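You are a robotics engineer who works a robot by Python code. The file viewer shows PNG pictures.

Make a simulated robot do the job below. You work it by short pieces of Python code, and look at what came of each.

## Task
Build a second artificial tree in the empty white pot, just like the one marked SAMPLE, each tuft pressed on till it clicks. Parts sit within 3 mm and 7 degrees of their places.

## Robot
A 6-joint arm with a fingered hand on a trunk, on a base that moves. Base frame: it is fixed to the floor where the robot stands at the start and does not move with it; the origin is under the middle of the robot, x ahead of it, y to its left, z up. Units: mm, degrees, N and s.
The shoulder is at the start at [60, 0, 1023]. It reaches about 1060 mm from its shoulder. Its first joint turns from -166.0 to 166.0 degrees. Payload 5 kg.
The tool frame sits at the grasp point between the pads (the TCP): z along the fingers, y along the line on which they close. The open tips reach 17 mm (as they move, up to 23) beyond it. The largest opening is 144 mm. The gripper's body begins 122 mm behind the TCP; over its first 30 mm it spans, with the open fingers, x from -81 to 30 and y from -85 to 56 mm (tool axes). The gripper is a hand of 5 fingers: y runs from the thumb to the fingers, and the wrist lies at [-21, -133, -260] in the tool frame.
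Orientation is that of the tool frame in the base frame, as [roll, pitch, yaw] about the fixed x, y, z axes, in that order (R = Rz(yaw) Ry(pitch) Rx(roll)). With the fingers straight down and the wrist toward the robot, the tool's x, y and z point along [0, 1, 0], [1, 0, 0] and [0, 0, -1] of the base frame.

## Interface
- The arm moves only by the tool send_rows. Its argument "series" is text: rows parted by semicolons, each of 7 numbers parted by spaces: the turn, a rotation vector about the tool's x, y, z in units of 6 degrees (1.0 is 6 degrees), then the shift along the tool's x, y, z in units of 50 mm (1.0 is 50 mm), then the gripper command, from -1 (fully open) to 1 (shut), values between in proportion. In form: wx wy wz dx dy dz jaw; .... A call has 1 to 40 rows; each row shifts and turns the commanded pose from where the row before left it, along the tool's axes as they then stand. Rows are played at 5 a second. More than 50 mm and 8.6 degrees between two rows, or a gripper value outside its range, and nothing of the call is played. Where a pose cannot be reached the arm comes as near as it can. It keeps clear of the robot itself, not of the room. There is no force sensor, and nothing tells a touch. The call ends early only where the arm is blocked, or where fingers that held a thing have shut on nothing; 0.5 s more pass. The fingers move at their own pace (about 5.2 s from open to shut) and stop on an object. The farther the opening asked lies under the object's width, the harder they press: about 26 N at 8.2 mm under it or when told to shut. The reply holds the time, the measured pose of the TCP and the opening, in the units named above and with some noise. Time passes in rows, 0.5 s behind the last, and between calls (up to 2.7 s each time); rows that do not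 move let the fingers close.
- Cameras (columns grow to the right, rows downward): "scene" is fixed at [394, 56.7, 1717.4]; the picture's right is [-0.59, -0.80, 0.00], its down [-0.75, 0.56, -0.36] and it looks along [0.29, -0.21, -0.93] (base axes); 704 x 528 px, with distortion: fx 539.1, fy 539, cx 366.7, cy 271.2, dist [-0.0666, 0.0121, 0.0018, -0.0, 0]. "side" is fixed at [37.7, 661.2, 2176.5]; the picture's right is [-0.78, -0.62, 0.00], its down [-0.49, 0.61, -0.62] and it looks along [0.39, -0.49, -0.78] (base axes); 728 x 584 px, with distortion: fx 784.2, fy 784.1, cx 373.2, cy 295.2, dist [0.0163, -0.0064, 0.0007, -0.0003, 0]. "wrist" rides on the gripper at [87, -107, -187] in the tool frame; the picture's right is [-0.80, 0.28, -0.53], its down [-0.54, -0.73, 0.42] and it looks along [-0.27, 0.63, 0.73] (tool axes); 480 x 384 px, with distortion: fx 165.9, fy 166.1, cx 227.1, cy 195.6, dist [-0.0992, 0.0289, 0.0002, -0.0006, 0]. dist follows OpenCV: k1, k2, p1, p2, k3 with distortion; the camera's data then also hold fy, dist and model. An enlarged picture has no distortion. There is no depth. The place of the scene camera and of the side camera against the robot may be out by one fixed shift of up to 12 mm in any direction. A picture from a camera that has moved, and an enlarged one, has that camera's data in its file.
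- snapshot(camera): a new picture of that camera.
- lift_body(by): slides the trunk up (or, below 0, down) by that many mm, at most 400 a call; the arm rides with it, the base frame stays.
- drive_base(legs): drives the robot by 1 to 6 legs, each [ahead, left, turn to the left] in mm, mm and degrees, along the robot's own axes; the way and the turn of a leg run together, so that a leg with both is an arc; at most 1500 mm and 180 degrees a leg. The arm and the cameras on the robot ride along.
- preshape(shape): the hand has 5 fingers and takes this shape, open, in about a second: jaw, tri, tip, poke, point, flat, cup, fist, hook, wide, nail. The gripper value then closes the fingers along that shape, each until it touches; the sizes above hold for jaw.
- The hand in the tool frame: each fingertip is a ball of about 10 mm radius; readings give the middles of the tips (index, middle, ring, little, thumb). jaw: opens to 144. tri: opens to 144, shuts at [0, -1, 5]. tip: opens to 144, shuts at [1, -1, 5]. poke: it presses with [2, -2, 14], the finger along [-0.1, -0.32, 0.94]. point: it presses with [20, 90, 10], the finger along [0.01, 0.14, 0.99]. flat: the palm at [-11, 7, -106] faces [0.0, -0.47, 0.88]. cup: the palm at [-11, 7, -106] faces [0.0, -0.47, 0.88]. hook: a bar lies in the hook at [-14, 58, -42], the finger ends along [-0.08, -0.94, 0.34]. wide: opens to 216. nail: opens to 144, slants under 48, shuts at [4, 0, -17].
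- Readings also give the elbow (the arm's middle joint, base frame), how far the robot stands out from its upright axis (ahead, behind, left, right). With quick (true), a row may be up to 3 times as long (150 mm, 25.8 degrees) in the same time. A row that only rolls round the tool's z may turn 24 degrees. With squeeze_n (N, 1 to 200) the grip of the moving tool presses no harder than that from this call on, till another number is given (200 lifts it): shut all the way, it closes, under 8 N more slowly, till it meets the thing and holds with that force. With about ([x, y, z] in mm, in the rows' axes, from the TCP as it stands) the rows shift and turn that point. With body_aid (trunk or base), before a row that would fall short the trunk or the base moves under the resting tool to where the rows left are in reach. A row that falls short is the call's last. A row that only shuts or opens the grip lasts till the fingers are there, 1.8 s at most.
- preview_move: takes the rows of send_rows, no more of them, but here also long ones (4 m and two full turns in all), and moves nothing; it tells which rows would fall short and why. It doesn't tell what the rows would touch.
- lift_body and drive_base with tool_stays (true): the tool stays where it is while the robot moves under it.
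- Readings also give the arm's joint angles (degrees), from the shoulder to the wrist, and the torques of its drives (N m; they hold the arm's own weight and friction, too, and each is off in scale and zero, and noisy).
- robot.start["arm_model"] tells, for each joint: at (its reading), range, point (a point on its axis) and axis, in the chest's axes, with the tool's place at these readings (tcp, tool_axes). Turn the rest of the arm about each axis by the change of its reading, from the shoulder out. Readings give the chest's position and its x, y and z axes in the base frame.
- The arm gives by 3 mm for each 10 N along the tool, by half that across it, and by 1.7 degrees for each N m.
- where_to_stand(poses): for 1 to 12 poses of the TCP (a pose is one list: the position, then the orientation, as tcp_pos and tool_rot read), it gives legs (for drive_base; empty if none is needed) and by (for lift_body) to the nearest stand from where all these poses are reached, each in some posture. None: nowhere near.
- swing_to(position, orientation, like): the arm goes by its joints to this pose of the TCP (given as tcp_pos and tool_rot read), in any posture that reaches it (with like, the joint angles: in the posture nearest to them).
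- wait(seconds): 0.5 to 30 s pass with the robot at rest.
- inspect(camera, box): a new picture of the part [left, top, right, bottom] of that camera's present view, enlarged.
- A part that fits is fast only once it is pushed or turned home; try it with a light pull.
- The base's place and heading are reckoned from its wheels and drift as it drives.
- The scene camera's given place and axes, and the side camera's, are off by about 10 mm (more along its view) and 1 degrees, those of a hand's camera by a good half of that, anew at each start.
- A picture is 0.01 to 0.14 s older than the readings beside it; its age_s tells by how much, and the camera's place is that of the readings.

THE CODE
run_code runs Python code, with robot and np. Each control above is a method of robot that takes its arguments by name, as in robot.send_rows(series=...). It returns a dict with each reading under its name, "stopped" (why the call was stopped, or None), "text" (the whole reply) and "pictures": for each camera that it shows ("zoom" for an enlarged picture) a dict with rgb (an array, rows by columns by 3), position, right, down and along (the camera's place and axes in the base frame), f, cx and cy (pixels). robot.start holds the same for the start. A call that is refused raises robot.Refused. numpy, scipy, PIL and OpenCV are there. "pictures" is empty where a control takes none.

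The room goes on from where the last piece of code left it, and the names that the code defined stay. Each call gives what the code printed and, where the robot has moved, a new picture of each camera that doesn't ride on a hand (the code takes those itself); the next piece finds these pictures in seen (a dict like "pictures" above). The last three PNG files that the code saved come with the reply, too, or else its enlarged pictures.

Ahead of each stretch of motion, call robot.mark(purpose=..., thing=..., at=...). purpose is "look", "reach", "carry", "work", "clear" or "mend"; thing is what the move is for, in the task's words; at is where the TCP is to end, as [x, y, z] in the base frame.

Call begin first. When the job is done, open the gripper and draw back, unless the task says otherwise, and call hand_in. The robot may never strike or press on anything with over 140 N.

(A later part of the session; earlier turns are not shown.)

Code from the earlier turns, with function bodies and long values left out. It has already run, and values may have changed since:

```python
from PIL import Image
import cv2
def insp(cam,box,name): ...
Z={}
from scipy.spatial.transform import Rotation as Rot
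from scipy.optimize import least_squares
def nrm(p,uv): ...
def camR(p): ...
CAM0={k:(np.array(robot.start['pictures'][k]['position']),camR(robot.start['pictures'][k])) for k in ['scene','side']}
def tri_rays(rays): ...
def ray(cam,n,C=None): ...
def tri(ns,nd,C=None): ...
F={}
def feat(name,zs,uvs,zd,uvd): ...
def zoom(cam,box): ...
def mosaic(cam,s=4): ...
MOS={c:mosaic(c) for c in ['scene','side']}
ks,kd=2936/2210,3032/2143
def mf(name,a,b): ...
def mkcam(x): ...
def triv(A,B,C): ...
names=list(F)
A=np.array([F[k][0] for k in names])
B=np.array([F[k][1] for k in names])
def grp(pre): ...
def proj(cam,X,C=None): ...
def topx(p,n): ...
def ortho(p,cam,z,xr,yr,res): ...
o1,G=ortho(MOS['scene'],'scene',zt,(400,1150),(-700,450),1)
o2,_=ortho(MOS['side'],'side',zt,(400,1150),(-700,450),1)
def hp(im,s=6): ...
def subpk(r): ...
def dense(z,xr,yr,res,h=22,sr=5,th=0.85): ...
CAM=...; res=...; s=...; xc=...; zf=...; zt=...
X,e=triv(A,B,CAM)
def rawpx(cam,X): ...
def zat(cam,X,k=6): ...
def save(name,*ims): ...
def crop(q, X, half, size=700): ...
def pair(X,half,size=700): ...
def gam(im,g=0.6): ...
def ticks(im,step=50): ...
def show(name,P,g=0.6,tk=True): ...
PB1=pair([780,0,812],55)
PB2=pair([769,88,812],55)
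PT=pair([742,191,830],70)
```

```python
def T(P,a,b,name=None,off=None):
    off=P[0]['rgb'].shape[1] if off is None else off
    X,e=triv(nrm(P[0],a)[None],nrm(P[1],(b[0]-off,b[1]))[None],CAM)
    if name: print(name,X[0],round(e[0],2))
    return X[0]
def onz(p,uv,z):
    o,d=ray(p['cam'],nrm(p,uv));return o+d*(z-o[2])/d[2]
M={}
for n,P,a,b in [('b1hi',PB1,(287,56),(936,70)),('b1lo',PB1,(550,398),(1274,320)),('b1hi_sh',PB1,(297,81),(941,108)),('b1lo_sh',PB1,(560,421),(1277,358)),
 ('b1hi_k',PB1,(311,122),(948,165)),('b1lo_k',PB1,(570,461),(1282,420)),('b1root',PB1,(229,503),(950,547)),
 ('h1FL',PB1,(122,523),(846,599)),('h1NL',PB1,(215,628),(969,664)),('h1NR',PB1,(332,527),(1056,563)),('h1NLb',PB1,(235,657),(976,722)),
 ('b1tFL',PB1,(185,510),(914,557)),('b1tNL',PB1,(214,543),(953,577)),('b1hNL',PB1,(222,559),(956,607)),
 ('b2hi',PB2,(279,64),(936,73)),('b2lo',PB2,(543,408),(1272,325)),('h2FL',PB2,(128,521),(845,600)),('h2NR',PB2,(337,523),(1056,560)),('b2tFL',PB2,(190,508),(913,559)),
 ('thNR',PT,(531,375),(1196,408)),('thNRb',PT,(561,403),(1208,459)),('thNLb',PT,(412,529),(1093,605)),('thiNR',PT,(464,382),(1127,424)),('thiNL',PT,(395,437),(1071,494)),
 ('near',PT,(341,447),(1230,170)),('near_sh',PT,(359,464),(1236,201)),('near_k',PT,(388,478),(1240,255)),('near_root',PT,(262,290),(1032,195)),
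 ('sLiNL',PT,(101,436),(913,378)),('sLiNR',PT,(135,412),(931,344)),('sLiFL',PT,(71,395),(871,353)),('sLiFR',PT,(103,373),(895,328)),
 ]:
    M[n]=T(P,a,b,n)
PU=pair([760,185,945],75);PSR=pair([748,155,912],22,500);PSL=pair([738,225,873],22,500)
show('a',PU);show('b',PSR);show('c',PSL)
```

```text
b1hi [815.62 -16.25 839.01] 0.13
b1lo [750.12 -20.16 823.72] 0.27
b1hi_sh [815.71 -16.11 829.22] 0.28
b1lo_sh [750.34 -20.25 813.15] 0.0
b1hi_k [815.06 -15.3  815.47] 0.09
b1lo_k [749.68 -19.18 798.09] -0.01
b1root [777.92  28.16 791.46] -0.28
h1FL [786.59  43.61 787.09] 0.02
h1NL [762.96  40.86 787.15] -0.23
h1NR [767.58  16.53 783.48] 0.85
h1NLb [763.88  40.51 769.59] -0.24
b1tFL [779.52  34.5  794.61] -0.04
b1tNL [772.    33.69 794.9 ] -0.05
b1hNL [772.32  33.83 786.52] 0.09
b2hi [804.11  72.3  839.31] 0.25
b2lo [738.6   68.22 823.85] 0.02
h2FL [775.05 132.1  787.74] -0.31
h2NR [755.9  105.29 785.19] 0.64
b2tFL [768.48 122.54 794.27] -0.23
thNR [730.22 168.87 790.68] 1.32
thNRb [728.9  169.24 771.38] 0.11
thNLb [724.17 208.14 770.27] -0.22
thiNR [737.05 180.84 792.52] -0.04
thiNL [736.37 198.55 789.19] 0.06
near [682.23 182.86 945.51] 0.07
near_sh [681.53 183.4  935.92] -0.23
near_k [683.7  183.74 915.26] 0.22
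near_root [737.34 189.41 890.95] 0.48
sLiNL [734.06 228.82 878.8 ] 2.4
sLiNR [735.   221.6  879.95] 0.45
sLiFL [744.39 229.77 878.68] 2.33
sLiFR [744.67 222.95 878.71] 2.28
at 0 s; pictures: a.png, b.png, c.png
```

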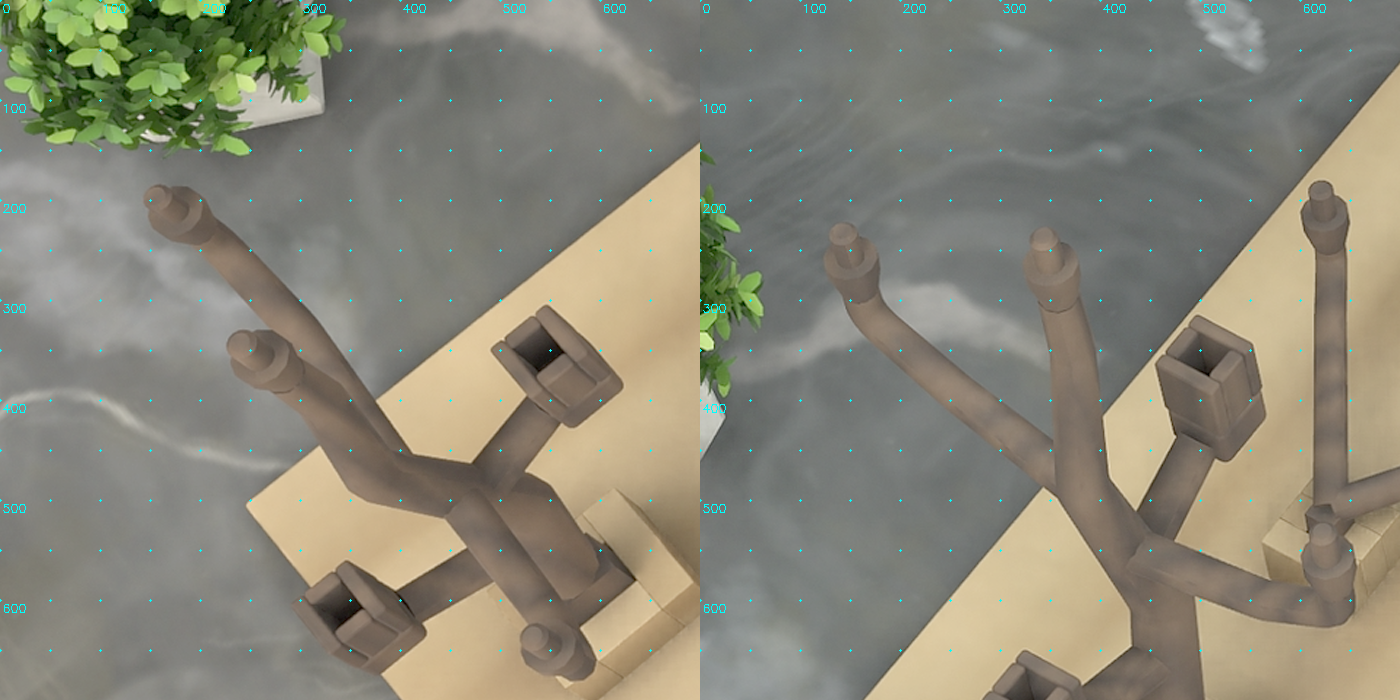

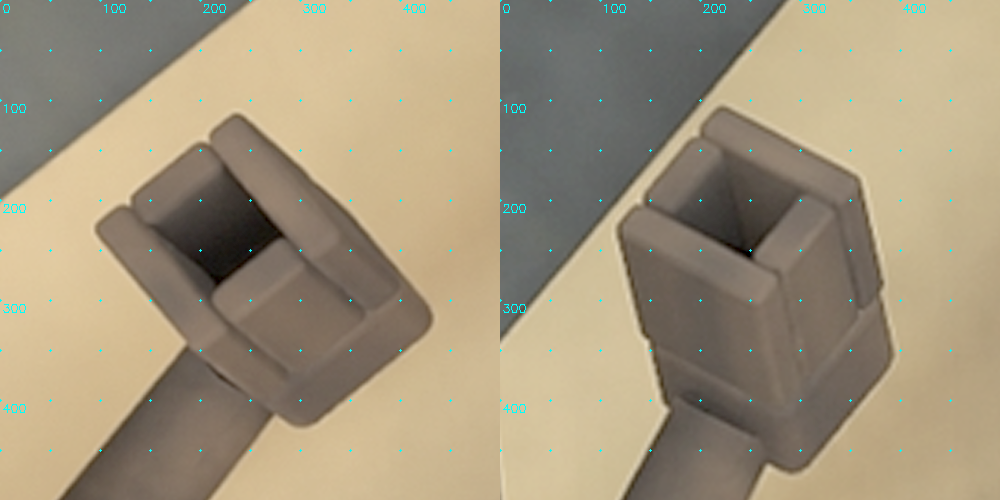

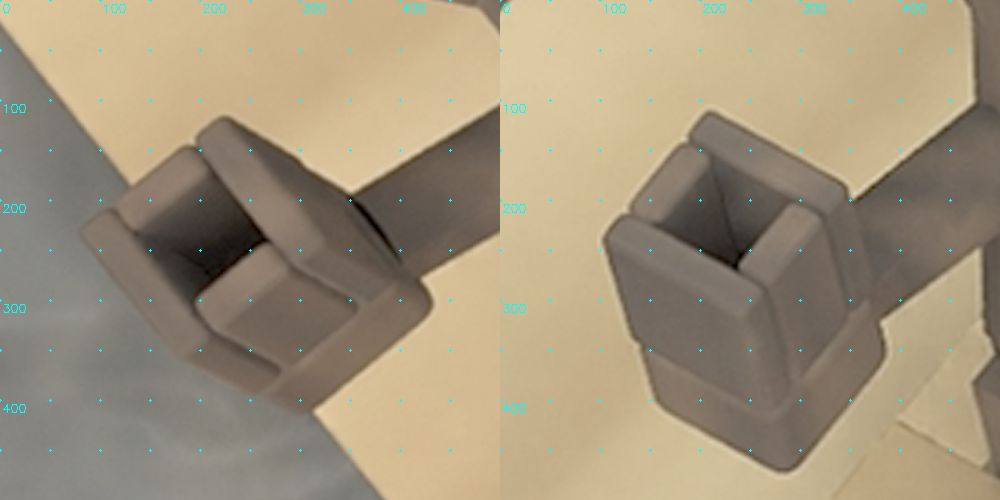

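```python
for n,P,a,b in [('far',PU,(158,197),(843,234)),('far_sh',PU,(177,210),(850,260)),('far_k',PU,(208,232),(866,313)),('far_mid',PU,(315,340),(990,420)),
 ('top',PU,(241,345),(1043,239)),('top_sh',PU,(259,358),(1052,266)),('top_n',PU,(282,374),(1060,297)),('tr4',PU,(375,477),(1085,490)),('tr3',PU,(470,500),(1150,580)),
 ('sR_oFL',PSR,(95,225),(616,226)),('sR_oFR',PSR,(237,111),(721,103)),('sR_oNL',PSR,(200,354),(762,305)),('sR_oNR',PSR,(339,240),(860,180)),
 ('sR_iFL',PSR,(148,224),(667,218)),('sR_iFR',PSR,(224,166),(724,155)),('sR_iNL',PSR,(208,296),(749,262)),('sR_iNR',PSR,(282,237),(805,196)),
 ('sL_oFL',PSL,(77,230),(600,238)),('sL_oFR',PSL,(225,113),(709,108)),('sL_oNL',PSL,(180,361),(748,317)),('sL_oNR',PSL,(327,243),(851,190)),
 ('sL_iFL',PSL,(135,232),(652,225)),('sL_iFR',PSL,(211,170),(710,158)),('sL_iNL',PSL,(191,302),(735,271)),('sL_iNR',PSL,(269,240),(794,202)),
 ('sL_bNR',PSL,(435,305),(888,355)),('sR_bNR',PSR,(435,322),(896,359)),('sR_bNL',PSR,(303,430),(794,475)),('sR_wNR',PSR,(400,294),(884,293)),
 ]:
    M[n]=T(P,a,b,n)
def Rz(a): return Rot.from_euler('z',a,degrees=True).as_matrix()
O=np.array([742.8,190.8,769.7]);Rb=Rz(7.43)
for k,v in M.items():
    if k[0] in 'sftn': print(k,(v-O)@Rb)
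O1=np.array([776.3,30.2,769.9])
for k,v in M.items():
    if k[1]=='1': print(k,(v-O1)@Rb)
PM1=pair([773,-115,790],62);PM2=pair([672,-128,790],62);PS=pair([1000,-125,830],95)
show('a',PM1);show('b',PM2);show('c',PS)
```

```text
far [804.01 198.69 965.  ] 0.11
far_sh [804.48 198.65 954.85] 0.29
far_k [805.27 198.88 935.37] 2.53
far_mid [777.9  194.56 915.19] 5.33
top [ 742.79  191.09 1009.  ] -0.1
top_sh [742.46 191.1  999.88] 0.59
top_n [742.44 191.08 988.44] 0.47
tr4 [741.52 197.7  923.12] 0.17
tr3 [740.71 189.79 879.8 ] 4.79
sR_oFL [754.13 163.79 920.47] -0.1
sR_oFR [756.04 148.77 920.46] 0.05
sR_oNL [738.38 161.96 920.61] 0.1
sR_oNR [740.53 147.25 920.74] -0.17
sR_iFL [751.81 160.1  919.62] 0.1
sR_iFR [752.62 152.2  919.53] 0.19
sR_iNL [743.   159.01 919.59] 0.16
sR_iNR [743.75 151.16 920.04] 0.21
sL_oFL [745.11 234.78 880.68] 0.14
sL_oFR [746.93 219.5  880.74] 0.07
sL_oNL [729.14 232.73 881.31] 0.48
sL_oNR [731.43 217.74 880.53] 0.26
sL_iFL [742.4  230.92 880.35] -0.32
sL_iFR [743.34 222.96 880.38] -0.1
sL_iNL [733.74 229.78 880.32] 0.27
sL_iNR [734.56 221.69 880.52] 0.35
sL_bNR [732.31 218.1  851.85] 0.41
sR_bNR [741.28 147.27 891.68] 0.23
sR_bNL [739.52 161.77 891.86] -0.28
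sR_wNR [740.73 147.32 902.8 ] 0.06
thNR [-15.31 -20.12  20.98]
thNRb [-16.57 -19.58   1.68]
thNLb [-16.23  19.6    0.57]
thiNR [-6.99 -9.13 22.82]
thiNL [-5.38  8.52 19.49]
near [-61.08  -0.05 175.81]
near_sh [-61.71   0.58 166.22]
near_k [-59.52   0.64 145.56]
near_root [ -5.59  -0.67 121.25]
sLiNL [ -3.75  38.83 109.1 ]
sLiNR [ -3.76  31.55 110.25]
sLiFL [  6.62  38.43 108.98]
sLiFR [  6.02  31.64 109.01]
far [ 61.72  -0.09 195.3 ]
far_sh [ 62.18  -0.19 185.15]
far_k [ 62.99  -0.06 165.67]
far_mid [ 35.29  -0.81 145.49]
top [  0.03   0.28 239.3 ]
top_sh [ -0.3    0.34 230.18]
top_n [ -0.32   0.32 218.74]
tr4 [ -0.38   7.01 153.42]
tr3 [ -2.2   -0.73 110.1 ]
sR_oFL [  7.74 -28.25 150.77]
sR_oFR [  7.7  -43.39 150.76]
sR_oNL [ -8.11 -28.03 150.91]
sR_oNR [ -7.89 -42.89 151.04]
sR_iFL [  4.96 -31.61 149.92]
sR_iFR [  4.74 -39.55 149.83]
sR_iNL [ -3.91 -31.55 149.89]
sR_iNR [ -4.19 -39.43 150.34]
sL_oFL [  7.98  43.31 110.98]
sL_oFR [  7.8   27.93 111.04]
sL_oNL [ -8.12  43.34 111.61]
sL_oNR [ -7.79  28.18 110.83]
sL_iFL [  4.79  39.83 110.65]
sL_iFR [  4.69  31.82 110.68]
sL_iNL [ -3.95  39.83 110.62]
sL_iNR [ -4.18  31.69 110.82]
sL_bNR [-6.87 28.43 82.15]
sR_bNR [ -7.14 -42.97 121.98]
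sR_bNL [ -7.   -28.36 122.16]
sR_wNR [ -7.68 -42.85 133.1 ]
b1hi [ 32.98 -51.15  69.11]
b1lo [-32.48 -46.55  53.82]
b1hi_sh [ 33.09 -51.02  59.32]
b1lo_sh [-32.26 -46.67  43.25]
b1hi_k [ 32.55 -50.13  45.57]
b1lo_k [-32.78 -45.53  28.19]
b1root [ 1.34 -2.23 21.56]
h1FL [11.94 11.97 17.19]
h1NL [-11.85  12.29  17.25]
h1NR [-10.42 -12.43  13.58]
h1NLb [-10.98  11.83  -0.31]
b1tFL [ 3.75  3.85 24.71]
b1tNL [-3.82  4.01 25.  ]
b1hNL [-3.47  4.12 16.62]
at 0 s; pictures: a.png, b.png, c.png
```

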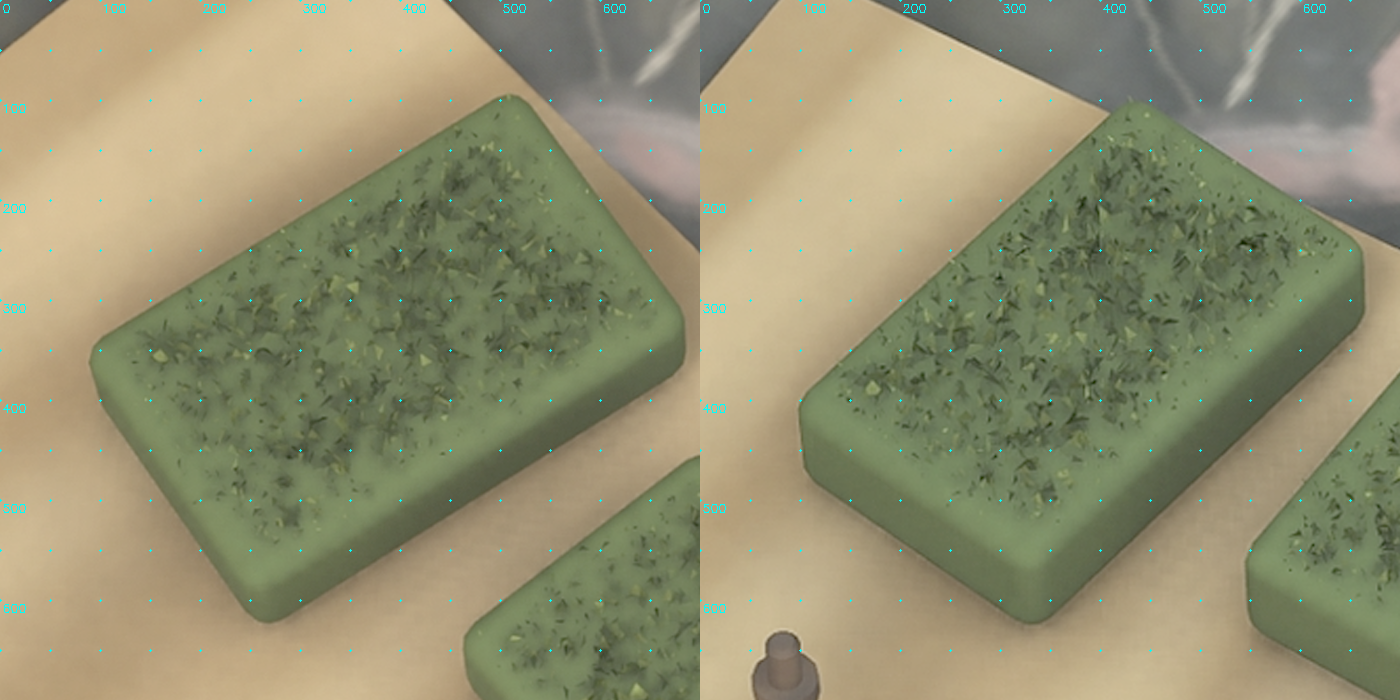

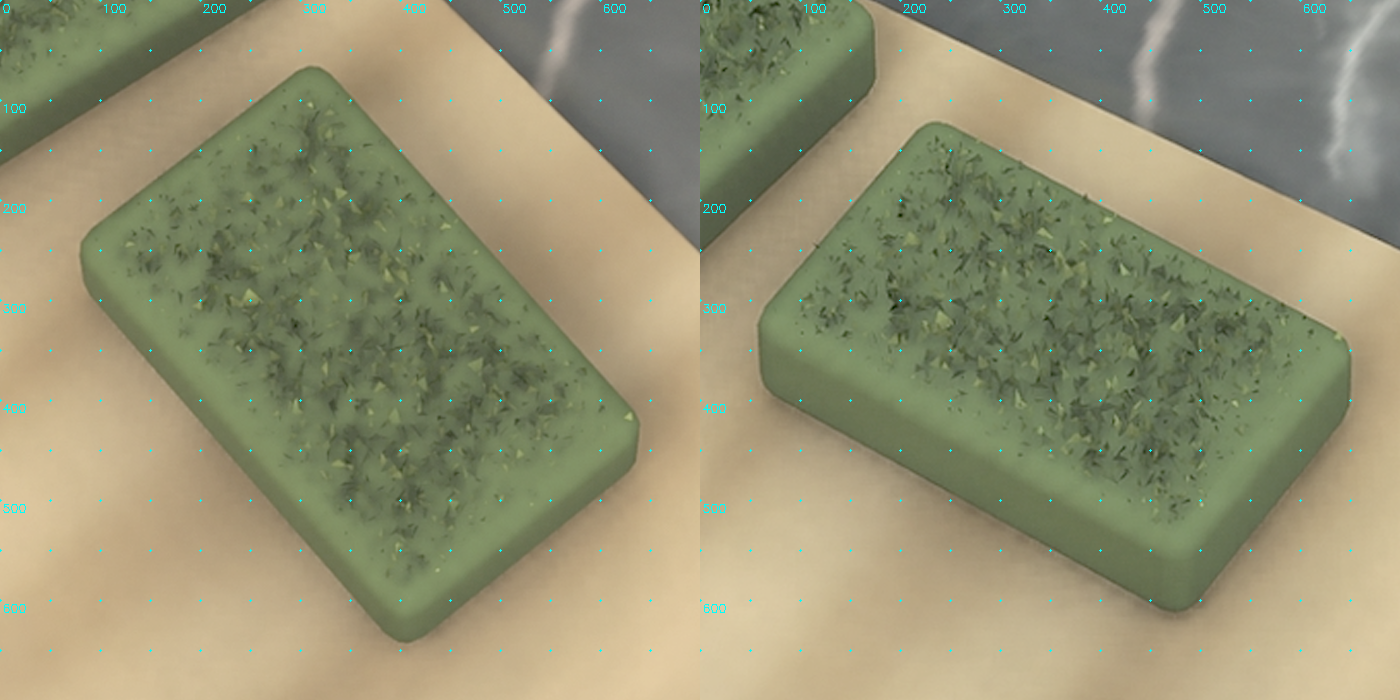

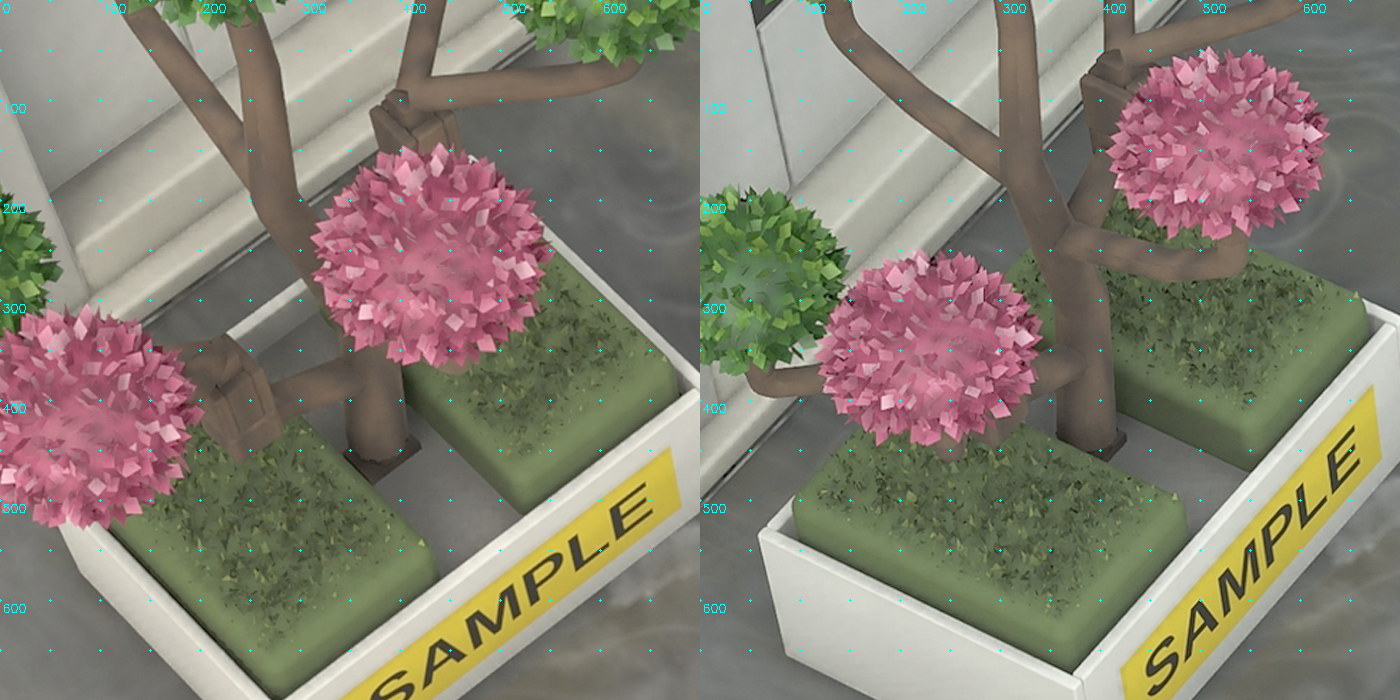

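```python
from scipy.ndimage import map_coordinates, gaussian_filter1d
def fib(n):
    i=np.arange(n)+.5;z=1-2*i/n;r=np.sqrt(1-z*z);t=np.pi*(1+5**.5)*i;return np.c_[r*np.cos(t),r*np.sin(t),z]
SPH=fib(160);SG=np.array([[a,b,c] for a in(-1,1) for b in(-1,1) for c in(-1,1)],float)
def box(c,h,r=0):
    h=np.array(h,float)
    if r==0: return np.array(c)+SG*h
    return (np.array(c)+(SG*(h-r))[:,None]+r*SPH[None]).reshape(-1,3)
def caps(a,b,r,r2=None): return np.r_[np.array(a)+r*SPH,np.array(b)+(r2 or r)*SPH]
CIR=np.c_[np.cos(np.arange(32)*np.pi/16),np.sin(np.arange(32)*np.pi/16),np.zeros(32)]
def cone(a,b,r,r2=None): return np.r_[np.array(a)+r*CIR,np.array(b)+(r2 or r)*CIR]
def place(prims,p):
    R=Rot.from_euler('xyz',p[3:6],degrees=True).as_matrix();return [v@R.T+p[:3] for v in prims]
def outline(prims,p,step=5,union=True,use=None):
    hs=[];off=0
    for v in prims:
        uv=topx(p,proj(p['cam'],v));idx=cv2.convexHull(uv.astype(np.float32),returnPoints=False).ravel()
        hs.append((uv[idx],idx+off));off+=len(v)
    out=[]
    for k,(h,idx) in enumerate(hs):
        if use is not None and k not in use: continue
        e=np.roll(h,-1,0)-h;L=np.linalg.norm(e,axis=1)+1e-9;cs=np.r_[0,np.cumsum(L)];s=np.arange(step/2,cs[-1],step)
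        i=np.searchsorted(cs,s)-1;t=(s-cs[i])/L[i];q=h[i]+e[i]*t[:,None];n=np.c_[e[i,1],-e[i,0]]/L[i,None]
        n*=np.sign(((q-h.mean(0))*n).sum(1))[:,None]
        ok=np.ones(len(q),bool)
        if union:
            for j,(g,_) in enumerate(hs):
                if j==k: continue
                ee=np.roll(g,-1,0)-g;nn=np.c_[ee[:,1],-ee[:,0]]/(np.linalg.norm(ee,axis=1)[:,None]+1e-9);nn*=np.sign(((g-g.mean(0))*nn).sum(1))[:,None]
                ok&=((q@nn.T-(g*nn).sum(1)).max(1)>1.0)
        out.append(np.c_[idx[i],np.roll(idx,-1)[i],t,q,n,np.full(len(q),k)][ok])
    return np.vstack(out)
def edges(p,S,rng,colok=None,thr=2.0):
    s=np.arange(-rng-8,rng+8.01,0.5);q=S[:,3:5];n=S[:,5:7];pts=q[:,None]+s[None,:,None]*n[:,None]
    im=p.setdefault('_f',p['rgb'].astype(np.float32))
    raw=np.stack([map_coordinates(im[...,c],[pts[...,1],pts[...,0]],order=1,mode='nearest') for c in range(3)],-1)
    pr=np.sqrt(raw+5)*16;m=pr.mean(-1,keepdims=True);pr=m+2.5*(pr-m)
    g=np.linalg.norm(gaussian_filter1d(pr,2,axis=1,order=1),axis=-1)*2
    gl=np.linalg.norm(gaussian_filter1d(raw,2,axis=1,order=1),axis=-1)
    gw=g*np.exp(-0.5*(s/rng)**2)*(abs(s)<=rng)*np.c_[np.zeros(len(g)),(g[:,1:-1]>=g[:,2:])&(g[:,1:-1]>=g[:,:-2]),np.zeros(len(g))]
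    i=np.clip(gw.argmax(1),12,len(s)-13);r=np.arange(len(S))
    a,b,c=g[r,i-1],g[r,i],g[r,i+1];d=s[i]+0.25*np.clip((a-c)/np.minimum(a-2*b+c,-1e-6),-2,2)
    ok=(b>thr)&(gw.max(1)>0)&(q.min(1)>8)&(q[:,0]<im.shape[1]-8)&(q[:,1]<im.shape[0]-8)
    if colok is not None: ok&=colok(raw[r,i-9])&~colok(raw[r,i+9])
    return q+d[:,None]*n,ok
def fit(model,x0,P,sig,rngs=(12,6,4,3),union=True,colok=None,use=None,step=5,verbose=True,scale=0.7):
    x0=np.array(x0,float);sig=np.array(sig,float);fr=sig>0;x=x0.copy()
    for rng in rngs:
        D=[]
        for p in P:
            S=outline(model(x),p,step,union,use);e,ok=edges(p,S,rng,colok);D.append((p,S[ok],e[ok]))
        def res(y):
            xx=x0.copy();xx[fr]+=y;V=np.vstack(model(xx));r=[]
            for p,S,e in D:
                X=V[S[:,0].astype(int)]*(1-S[:,2:3])+V[S[:,1].astype(int)]*S[:,2:3]
                d=((topx(p,proj(p['cam'],X))-e)*S[:,5:7]).sum(1);c=max(scale,rng/4)
                r.append(np.sign(d)*c*np.sqrt(np.log1p((d/c)**2)))
            return np.concatenate(r+[y/sig[fr]])
        s=least_squares(res,(x-x0)[fr],diff_step=None,max_nfev=25);x[fr]=x0[fr]+s.x
    sd=np.zeros(len(x));sd[fr]=np.sqrt(np.diag(np.linalg.inv(s.jac.T@s.jac)));fit.sd=sd;fit.D=D
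    if verbose: print('fit',x,'\n   sd',sd,'n',[len(d[1]) for d in D],'med',round(np.median(abs(s.fun)),2))
    return x
def overlay(name,P,prims,union=True,g=0.6,pts=None):
    ims=[]
    for p in P:
        im=gam(p['rgb'],g).copy()
        if prims:
            for q in outline(prims,p,5,union)[:,3:5]: cv2.circle(im,(int(q[0]*8),int(q[1]*8)),5,(255,0,0),-1,cv2.LINE_AA,3)
        if pts is not None:
            for q in topx(p,proj(p['cam'],np.array(pts))): cv2.circle(im,(int(q[0]*8),int(q[1]*8)),14,(0,255,255),-1,cv2.LINE_AA,3)
        ims.append(im)
    save(name,*ims)
isgreen=lambda c:(c[...,1]>c[...,0]*1.12)&(c[...,1]>c[...,2]*1.3)
isbrown=lambda c:(c[...,0]>c[...,1]*1.12)&(c[...,0]<135)&(c[...,1]>c[...,2]*0.98)
ispink=lambda c:(c[...,0]>c[...,1]*1.45)&(c[...,2]>c[...,1]*1.02)
ZB=770.0
padm=lambda x:place([box([0,0,x[8]/2],x[6:9]/2,x[9])],x[:6])
pad1=fit(padm,[774,-116,ZB,0,0,90,90,56,20,3.5],PM1,[5,5,0,0,0,5,5,5,5,2],rngs=(20,10,5,3),colok=isgreen)
pad2=fit(padm,[675,-127,ZB,0,0,3,90,56,20,3.5],PM2,[5,5,0,0,0,5,5,5,5,2],rngs=(20,10,5,3),colok=isgreen)
PP=pair([728,-361,795],100)
def potm(x): return place([box([0,0,x[8]/2],x[6:9]/2,0.8),box([0,0,x[9]],[x[10]/2,x[11]/2,0.001])],x[:6])
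pot0=fit(potm,[727.8,-361.2,zt,0,0,0.6,104,154,50,39,12,18],PP,[5,5,1,0,0,5,5,5,5,3,3,3],union=False)
overlay('a',PM1,padm(pad1));overlay('b',PP,potm(pot0)+place([box([0,0,50],[49,74,.01])],pot0[:6]),False)
```

```text
fit [ 771.4  -120.86  770.      0.      0.     88.83   86.54   56.68   23.21    3.5 ] 
   sd [0.07 0.17 0.   0.   0.   0.03 0.37 0.19 0.26 0.24] n [135, 139] med 0.13
fit [ 673.17 -130.53  770.      0.      0.      4.33   92.95   57.22   24.33    4.96] 
   sd [0.03 0.03 0.   0.   0.   0.03 0.09 0.1  0.11 0.16] n [176, 269] med 0.17
fit [ 727.91 -360.71  762.71    0.      0.      0.13  105.11  154.66   51.3    39.53   12.19   18.14] 
   sd [0.05 0.07 0.13 0.   0.   0.02 0.05 0.07 0.11 0.1  0.1  0.12] n [416, 400] med 0.19
at 0 s; pictures: a.png, b.png
```

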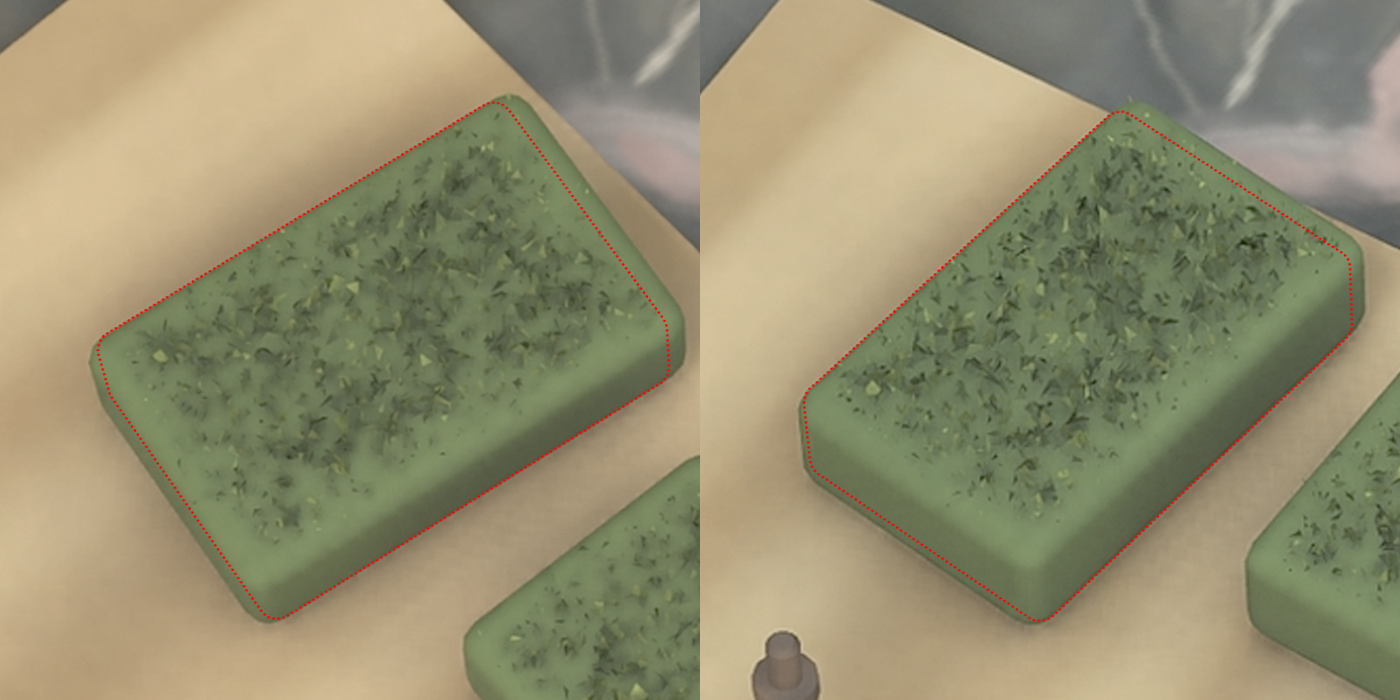

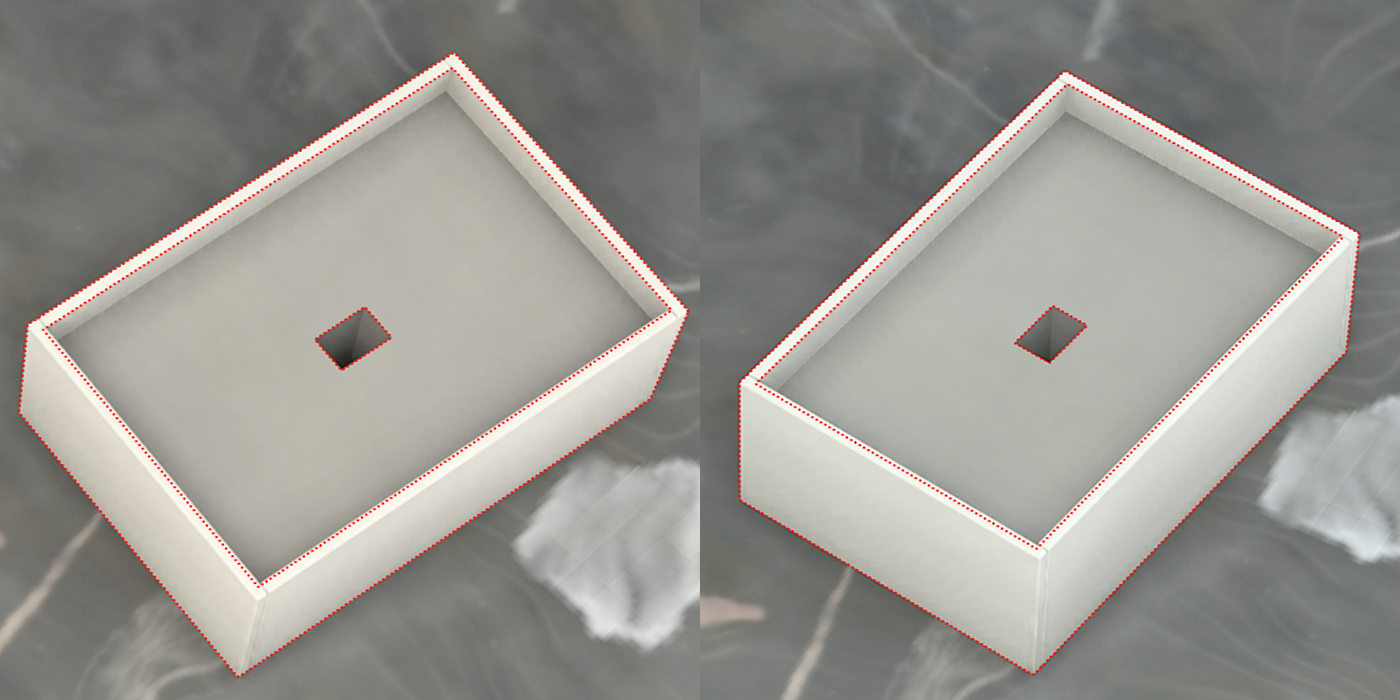

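```python
pad1=fit(padm,np.r_[771.4,-121.8,ZB,0,0,88.8,pad2[6:]],PM1,[5,5,0,0,0,5,1,1,1,1],rngs=(10,5,3),colok=isgreen)
def potm2(x): return place([box([0,0,pot0[8]/2],pot0[6:9]/2,0.8),box([0,0,pot0[8]-.3],[x[6]/2,x[7]/2,0.001])],x[:6])
xi=fit(potm2,np.r_[pot0[:6],97.5,147.5],PP,[0,0,0,0,0,0,2,2],union=False,use=[1],rngs=(4,3))
PSP=pair([1000,-125,800],105)
print(T(PS,(370,465),(1093,445)))
a=tri(nrm(Z['s_sample'],(347,496)),nrm(Z['d_sample'],(362,547)))[0];b=tri(nrm(Z['s_sample'],(500,336)),nrm(Z['d_sample'],(496,339)))[0];print(a,b)
yaw=np.degrees(np.arctan2(*(a-b)[[1,0]]))-90;c=(a+b)/2+Rz(yaw)@[52.5,0,0]
potS=fit(potm2,np.r_[c[:2],zt,0,0,yaw,xi[6:]],PSP,[5,5,0,0,0,5,0,0],union=False,rngs=(8,5,3))
def pads2(x): return place([box([x[0],x[1],39.5+12.1],[46.4,28.5,12.1],4.8),box([x[2],x[3],39.5+12.1],[46.4,28.5,12.1],4.8)],potS[:6])
xs=fit(pads2,[0,43,0,-43],PSP,[5]*4,colok=isgreen,rngs=(8,5,3))
overlay('a',PSP,potm2(potS)+pads2(xs),False)
# part models
def tipprims(t,rn=3.6):
    t=np.array(t,float);return [cone(t,t-[0,0,10],2.9),cone(t-[0,0,10],t-[0,0,22],5.6,rn)]
def branch_local(s):
    hi=s[0:3];lo=s[3:6];root=np.array([0,s[6],s[7]])
    khi=np.r_[hi[:2],s[8]];klo=np.r_[lo[:2],s[9]]
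    mhi=np.r_[0.6*hi[:2]+0.4*root[:2],s[10]];mlo=np.r_[0.6*lo[:2]+0.4*root[:2],s[11]]
    return [box([0,0,12.5],[3.85,3.85,12.5])]+tipprims(hi)+tipprims(lo)+[caps(root+.1*(mhi-root),mhi,s[12],s[13]),caps(root+.1*(mlo-root),mlo,s[12],s[13]),caps(mhi,khi,s[13],s[14]),caps(mlo,klo,s[13],s[14])]
bs0=np.array([33,-51.1,69.1,-32.4,-46.6,53.6,0,22,45.5,29,35,25,4.2,3.8,3.5])
bm=lambda x:place(branch_local(x[6:]),x[:6])
xb1=fit(bm,np.r_[O1,0,0,7.43,bs0],PB1,np.r_[0,0,0,0,0,0,[2]*6,0,[2]*8],colok=isbrown,rngs=(10,6,4,3))
BS=xb1[6:];BR=branch_local(BS)
brm=lambda x:place(BR,x)
xb2=fit(brm,[764.8,118.6,769.9,0,0,7.43],PB2,[3]*6,colok=isbrown,rngs=(8,4,3))
xb1=fit(brm,xb1[:6],PB1,[3]*6,colok=isbrown,rngs=(8,4,3))
overlay('b',PB1,brm(xb1))
def trunk_local(s):
    top=np.array([s[0],s[1],s[2]]);far=s[3:6];near=s[6:9]
    n1=np.array([0,s[9],s[10]]);n2=np.array([0,s[11],s[12]]);n3=np.array([0,s[13],s[14]])
    P=[box([0,0,17],[5.7,8.7,17])]+tipprims(top,5)+tipprims(far,4)+tipprims(near,4)
    P+=[np.r_[np.array([0,0,34])+s[15]*CIR,n1+s[16]*SPH],caps(n1,n2,s[16],s[17]),caps(n2,n3,s[17],s[18]),caps(n3,top-[0,0,22],s[18],4.9)]
    for t,i in[(far,19),(near,23)]:
        r0=np.array([0,s[i],s[i+1]]);m=np.r_[0.6*t[:2]+.4*r0[:2],s[i+2]];k=np.r_[t[:2],s[i+3]]
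        P+=[caps(r0,m,s[27],s[28]),caps(m,k,s[28],s[29]),caps(k,t-[0,0,22],s[29])]
    for c,i in[(s[30:33],36),(s[33:36],38)]:
        P+=[box(c-[0,0,9.5],[s[40],s[41],9.5],1),box(c-[0,0,23.5],[7.4,7.4,5.6],1.5),caps([0,0,s[i]],[0,c[1]*.85,s[i+1]],5)]
    return P
ts0=np.array([0,.3,239.3,62,0,195.3,-61.3,0,175.8,-6,95,7,155,0,212,7.8,7,6,5, 7,145,153,168,0,121,130,147,5,4.5,4, 0,35.7,111,0,-35.6,150.9,72,84,110,124,8,7.7])
PTA=pair([745,191,890],110,1000)
tm=lambda x:place(trunk_local(x[6:]),x[:6])
overlay('c',PTA,tm(np.r_[O,0,0,7.43,ts0]))
```

```text
fit [ 771.06 -121.5   770.      0.      0.     88.83   92.92   57.28   24.48    5.05] 
   sd [0.04 0.04 0.   0.   0.   0.03 0.1  0.11 0.12 0.17] n [172, 255] med 0.18
fit [ 727.91 -360.71  762.71    0.      0.      0.13   97.26  146.8 ] 
   sd [0.   0.   0.   0.   0.   0.   0.03 0.04] n [327, 300] med 0.23
[ 972.46 -111.97  821.32]
[924.98 -51.48 762.71] [ 943.66 -204.26  812.56]
fit [ 985.28 -120.47  762.76    0.      0.      7.35   97.26  146.8 ] 
   sd [0.02 0.02 0.   0.   0.   0.02 0.   0.  ] n [622, 574] med 0.3
fit [  2.38  42.75   2.31 -42.44] 
   sd [0.04 0.04 0.05 0.04] n [161, 151] med 0.26
fit [776.3   30.2  769.9    0.     0.     7.43  33.25 -51.11  69.15 -32.45 -46.56  53.89   0.    22.62  44.94  24.77  36.37  23.73   3.92   3.89   3.73] 
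   sd [0.   0.   0.   0.   0.   0.   0.07 0.07 0.18 0.07 0.07 0.19 0.   0.28 0.29 0.28 0.16 0.16 0.05 0.02 0.04] n [264, 250] med 0.54
fit [764.82 118.71 769.68   0.14   0.11   7.45] 
   sd [0.1  0.08 0.12 0.11 0.1  0.05] n [232, 245] med 0.61
fit [776.42  30.22 769.87   0.08  -0.13   7.44] 
   sd [0.08 0.07 0.1  0.1  0.09 0.04] n [258, 254] med 0.49
at 0 s; pictures: a.png, b.png, c.png
```

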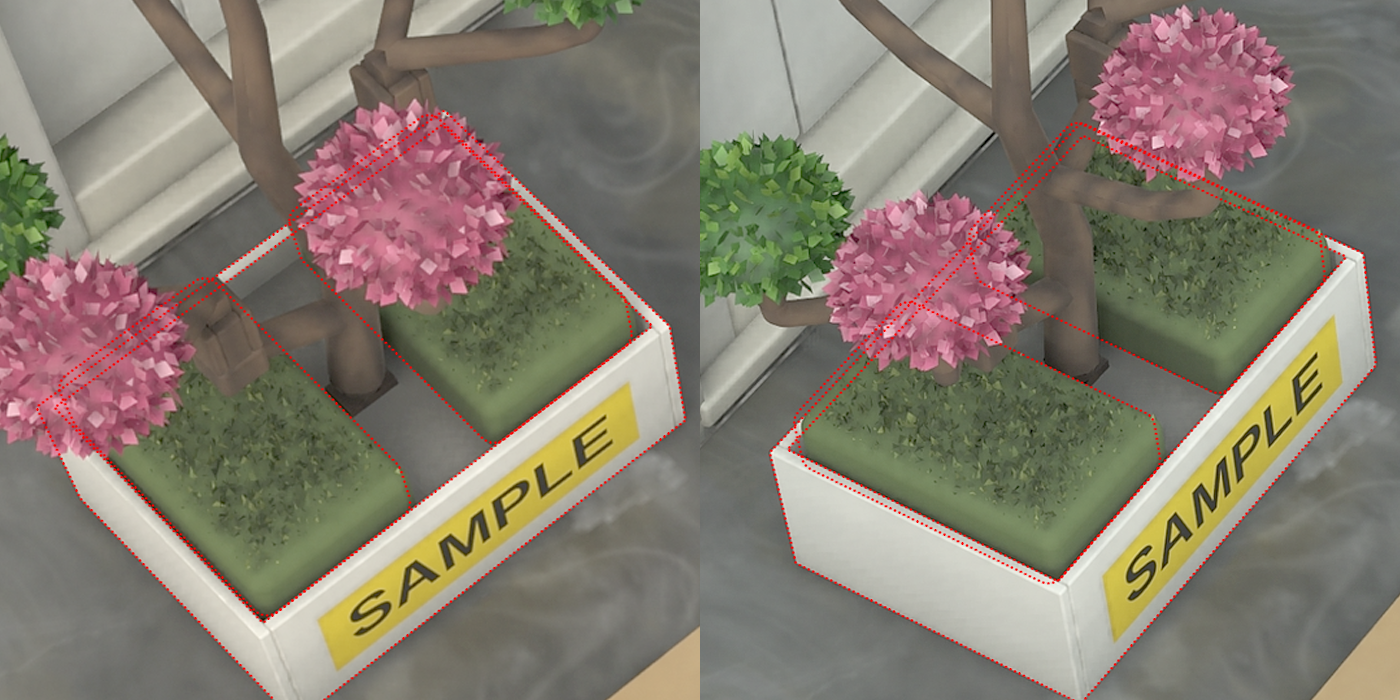

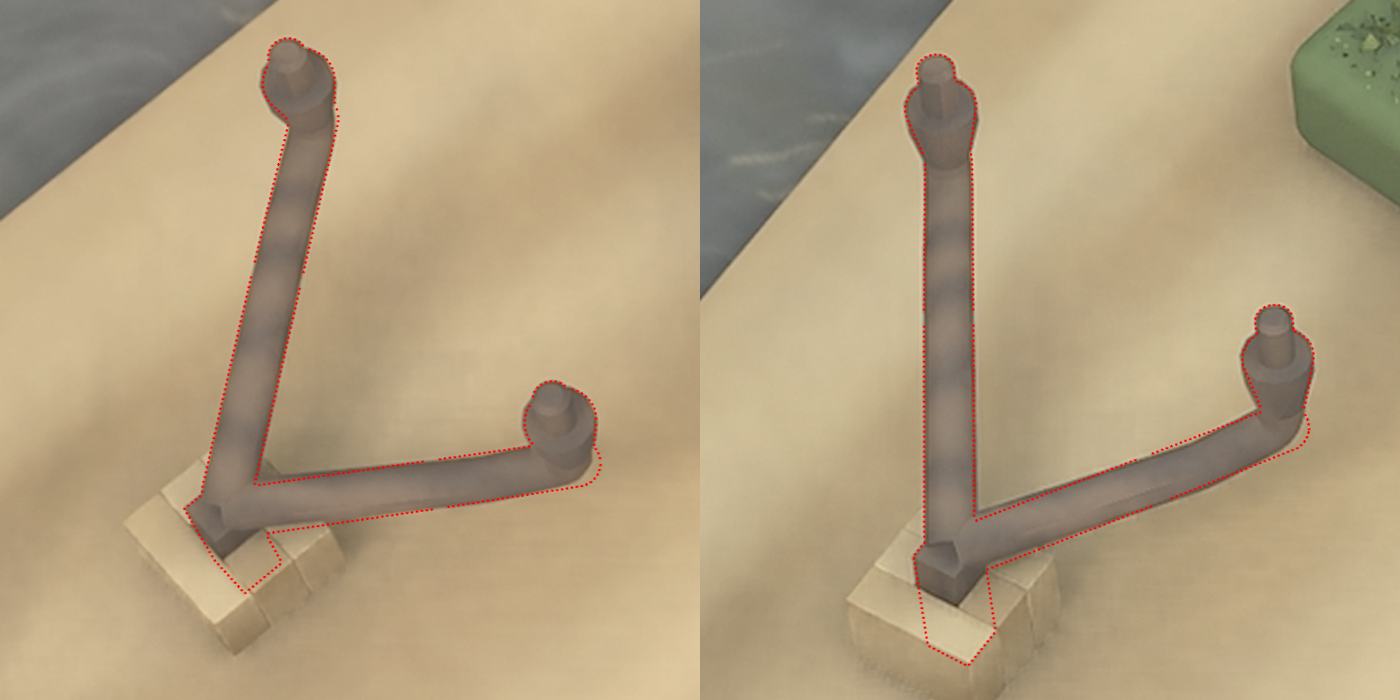

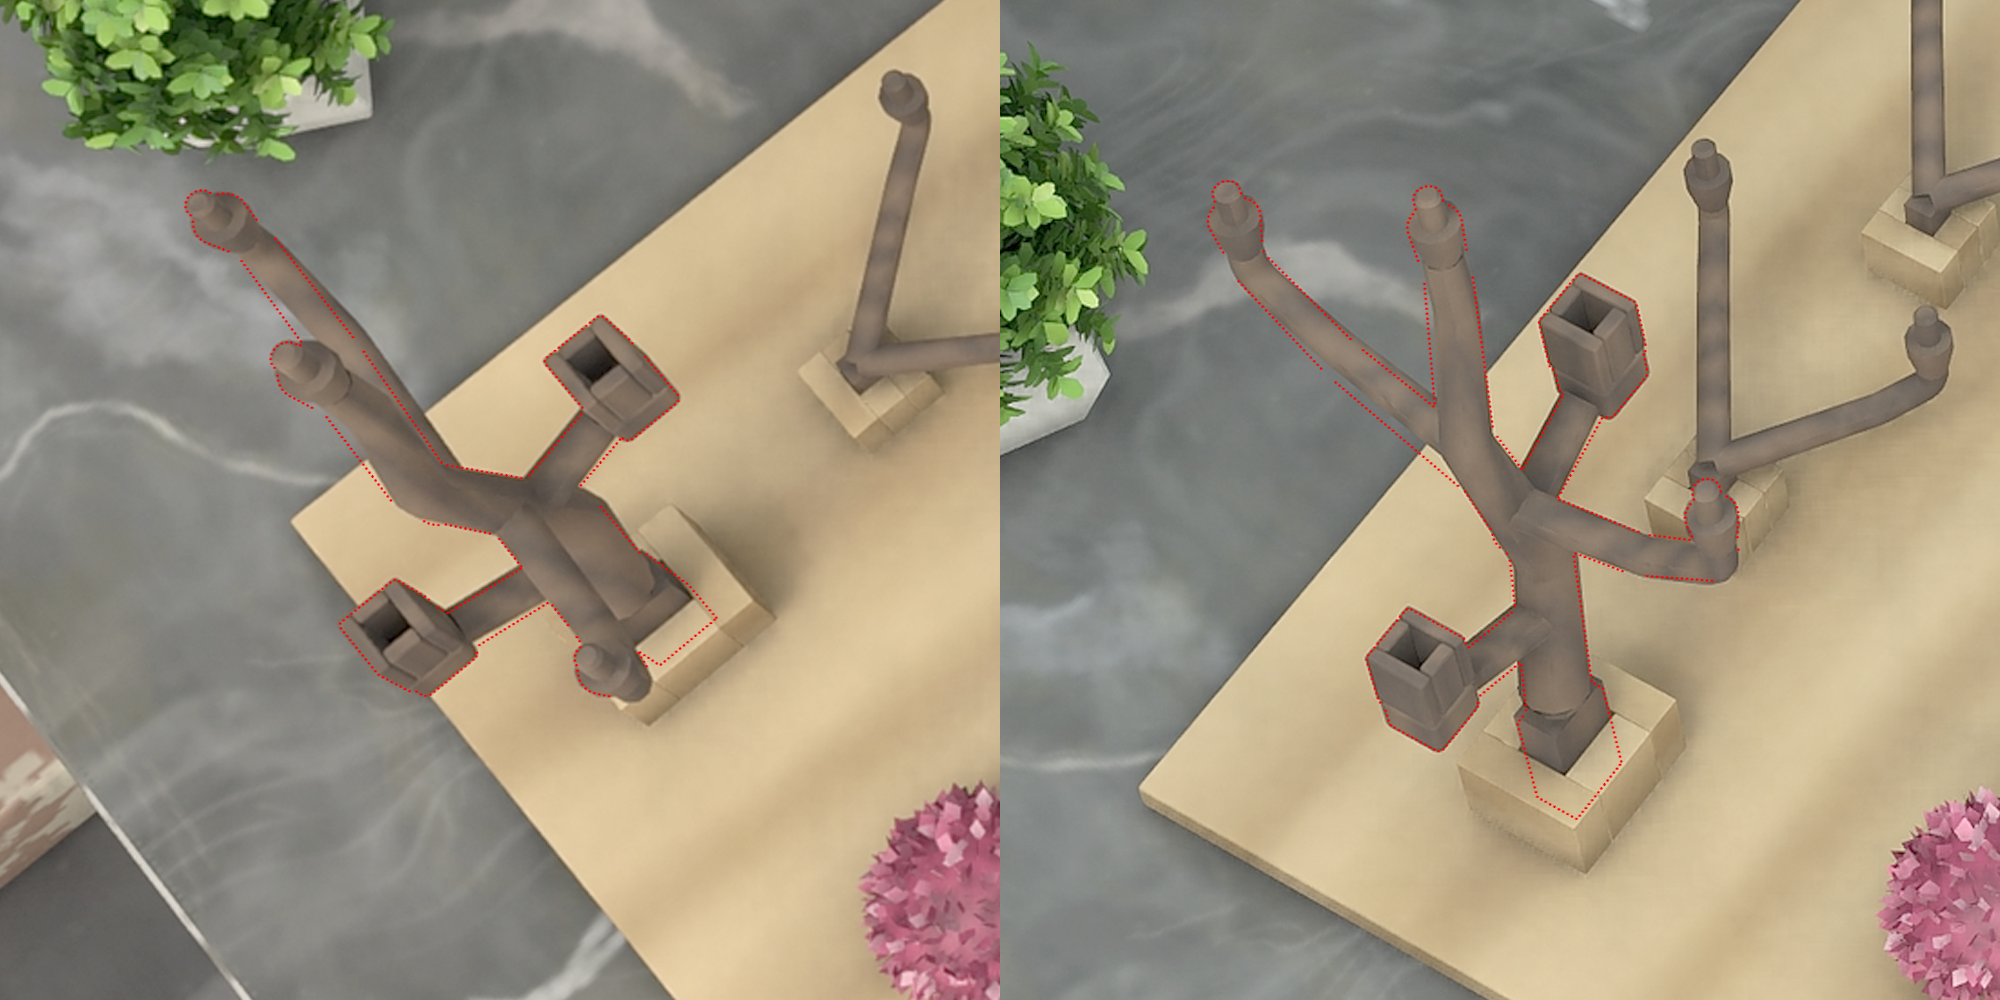

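```python
def tipprims(t,rn=3.6):
    t=np.array(t,float);return [cone(t-[0,0,.3],t-[0,0,10],2.9),cone(t-[0,0,10],t-[0,0,22],5.7,rn)]
def branch_local(s):
    hi,lo,rh,mh,kh,rl,ml,kl=s[:24].reshape(8,3);r=s[24:]
    return [box([0,0,12.5],[3.85,3.85,12.5])]+tipprims(hi)+tipprims(lo)+[caps(rh,mh,r[0],r[1]),caps(rl,ml,r[0],r[1]),caps(mh,kh,r[1],r[2]),caps(ml,kl,r[1],r[2])]
bs0=np.array([33.2,-51.1,69.1,-32.45,-46.6,53.8, 2,-3,24,20,-31,36,33,-50.5,46, -2,-3,23,-21,-30,25,-32,-46,29, 4,3.8,3.5])
PB1n=pair([780,0,812],55);PB2n=pair([769,88,812],55)
x=fit(bm,np.r_[776.35,30.2,769.8,0,0,7.43,bs0],PB1+PB1n,np.r_[[0]*6,[1]*6,[.3,.3,1,.3,.3,1,1,1,1]*2,1,1,1],colok=isbrown,rngs=(8,5,4,3))
BS=x[6:];BR=branch_local(BS)
xb2=fit(brm,xb2,PB2,[3]*6,colok=isbrown,rngs=(5,3));xb1=fit(brm,xb1,PB1,[3]*6,colok=isbrown,rngs=(5,3))
def trunk_local(s):
    top,far,near,n1,n2,n3,f0,f1,f2,e0,e1,e2,sL,sR,l0,l1,r0,r1=s[:54].reshape(18,3);r=s[54:]
    P=[box([0,0,17],[5.75,8.75,17])]+tipprims(top,4.7)+tipprims(far,4)+tipprims(near,4)
    P+=[np.r_[np.array([0,0,34])+r[0]*CIR,n1+r[1]*SPH],caps(n1,n2,r[1],r[2]),caps(n2,n3,r[2],r[3]),caps(n3,top-[0,0,22],r[3],r[4])]
    for t,a,b,c in[(far,f0,f1,f2),(near,e0,e1,e2)]: P+=[caps(a,b,r[5],r[6]),caps(b,c,r[6],r[7]),caps(c,t-[0,0,22],r[7])]
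    for c,a,b in[(sL,l0,l1),(sR,r0,r1)]: P+=[box(c-[0,0,9],[r[8],r[9],9],1),box(c-[0,0,23.5],[r[10],r[10],5.6],1.5),caps(a,b,r[11])]
    return P
ts0=np.array([0,.2,239.3,62,0,195.3,-61.3,0,175.8, 0,-7,93,0,7,153,0,0,200, 0,5,147,36,0,153,62,0,168, 0,0,121,-37,0,129,-61,0,147, 0,35.7,111,0,-35.6,150.9, 0,0,73,0,30,86,0,0,110,0,-30,125, 7.8,7,6,5,4.5,5,4.5,4,8,7.7,7.4,4.8])
PTB=pair([745,191,890],110,1000)
sg=np.r_[[0]*6,[1]*9,[0,2,2]*3,[0,2,2,.5,2,2,1,1,2]*2,[1]*6,[0,0,2]*4,[1]*12]
x=fit(tm,np.r_[O,0,0,7.43,ts0],PTB+PT+PU,sg,colok=isbrown,rngs=(8,5,3),step=6)
TS=x[6:];TR=trunk_local(TS);trm=lambda x:place(TR,x);xt=x[:6]
overlay('a',PTB,trm(xt)+brm(xb2))
PSA=pair([985,-120,930],160,1000)
overlay('b',PSP,pads2([0,42.6,0,-42.6]))
```

```text
fit [776.35  30.2  769.8    0.     0.     7.43  32.88 -50.91  70.08 -32.51 -46.43  54.33   1.9   -2.99  23.7   20.13 -30.97  36.68  32.53 -49.97  44.22  -1.49
  -3.38  24.61 -21.33 -30.68  23.08 -31.78 -44.67  26.56   3.97   3.85   3.75] 
   sd [0.   0.   0.   0.   0.   0.   0.06 0.05 0.12 0.06 0.06 0.13 0.16 0.21 0.23 0.17 0.25 0.22 0.15 0.19 0.25 0.26 0.28 0.41 0.18 0.23 0.21 0.16 0.14 0.37 0.05
 0.02 0.02] n [271, 257, 270, 254] med 0.44
fit [764.88 118.7  769.73   0.18   0.08   7.45] 
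   sd [0.09 0.07 0.1  0.1  0.08 0.05] n [243, 258] med 0.53
fit [776.37  30.23 769.8    0.07  -0.01   7.44] 
   sd [0.07 0.06 0.08 0.1  0.08 0.04] n [269, 264] med 0.42
fit [742.8  190.8  769.7    0.     0.     7.43   0.27   0.05 239.76  61.53  -0.   196.39 -61.3    0.17 176.66   0.    -6.8   91.53   0.     7.1  154.16   0.
   0.32 197.75   0.     4.03 144.46  37.67   0.11 150.43  61.72  -0.09 164.83   0.     0.12 122.08 -37.99   0.17 130.86 -61.04   0.26 144.49   0.09  35.75
 111.61   0.08 -35.62 151.08   0.     0.    74.18   0.    30.    86.48   0.     0.   110.8    0.   -30.   126.33   7.31   7.47   5.76   4.83   4.3    4.8
   4.34   4.     7.96   7.91   7.81   5.06] 
   sd [0.   0.   0.   0.   0.   0.   0.06 0.04 0.14 0.07 0.04 0.14 0.08 0.04 0.2  0.   0.05 0.32 0.   0.04 0.19 0.   0.08 0.63 0.   0.05 0.27 0.37 0.04 0.17 0.3
 0.04 0.26 0.   0.07 0.29 0.42 0.05 0.18 0.9  0.07 0.63 0.04 0.02 0.08 0.04 0.02 0.09 0.   0.   0.14 0.   0.   0.13 0.   0.   0.21 0.   0.   0.13 0.09 0.04
 0.03 0.04 0.08 0.06 0.03 0.03 0.03 0.02 0.02 0.02] n [353, 435, 334, 318, 342, 383] med 0.27
at 0 s; pictures: a.png, b.png
```

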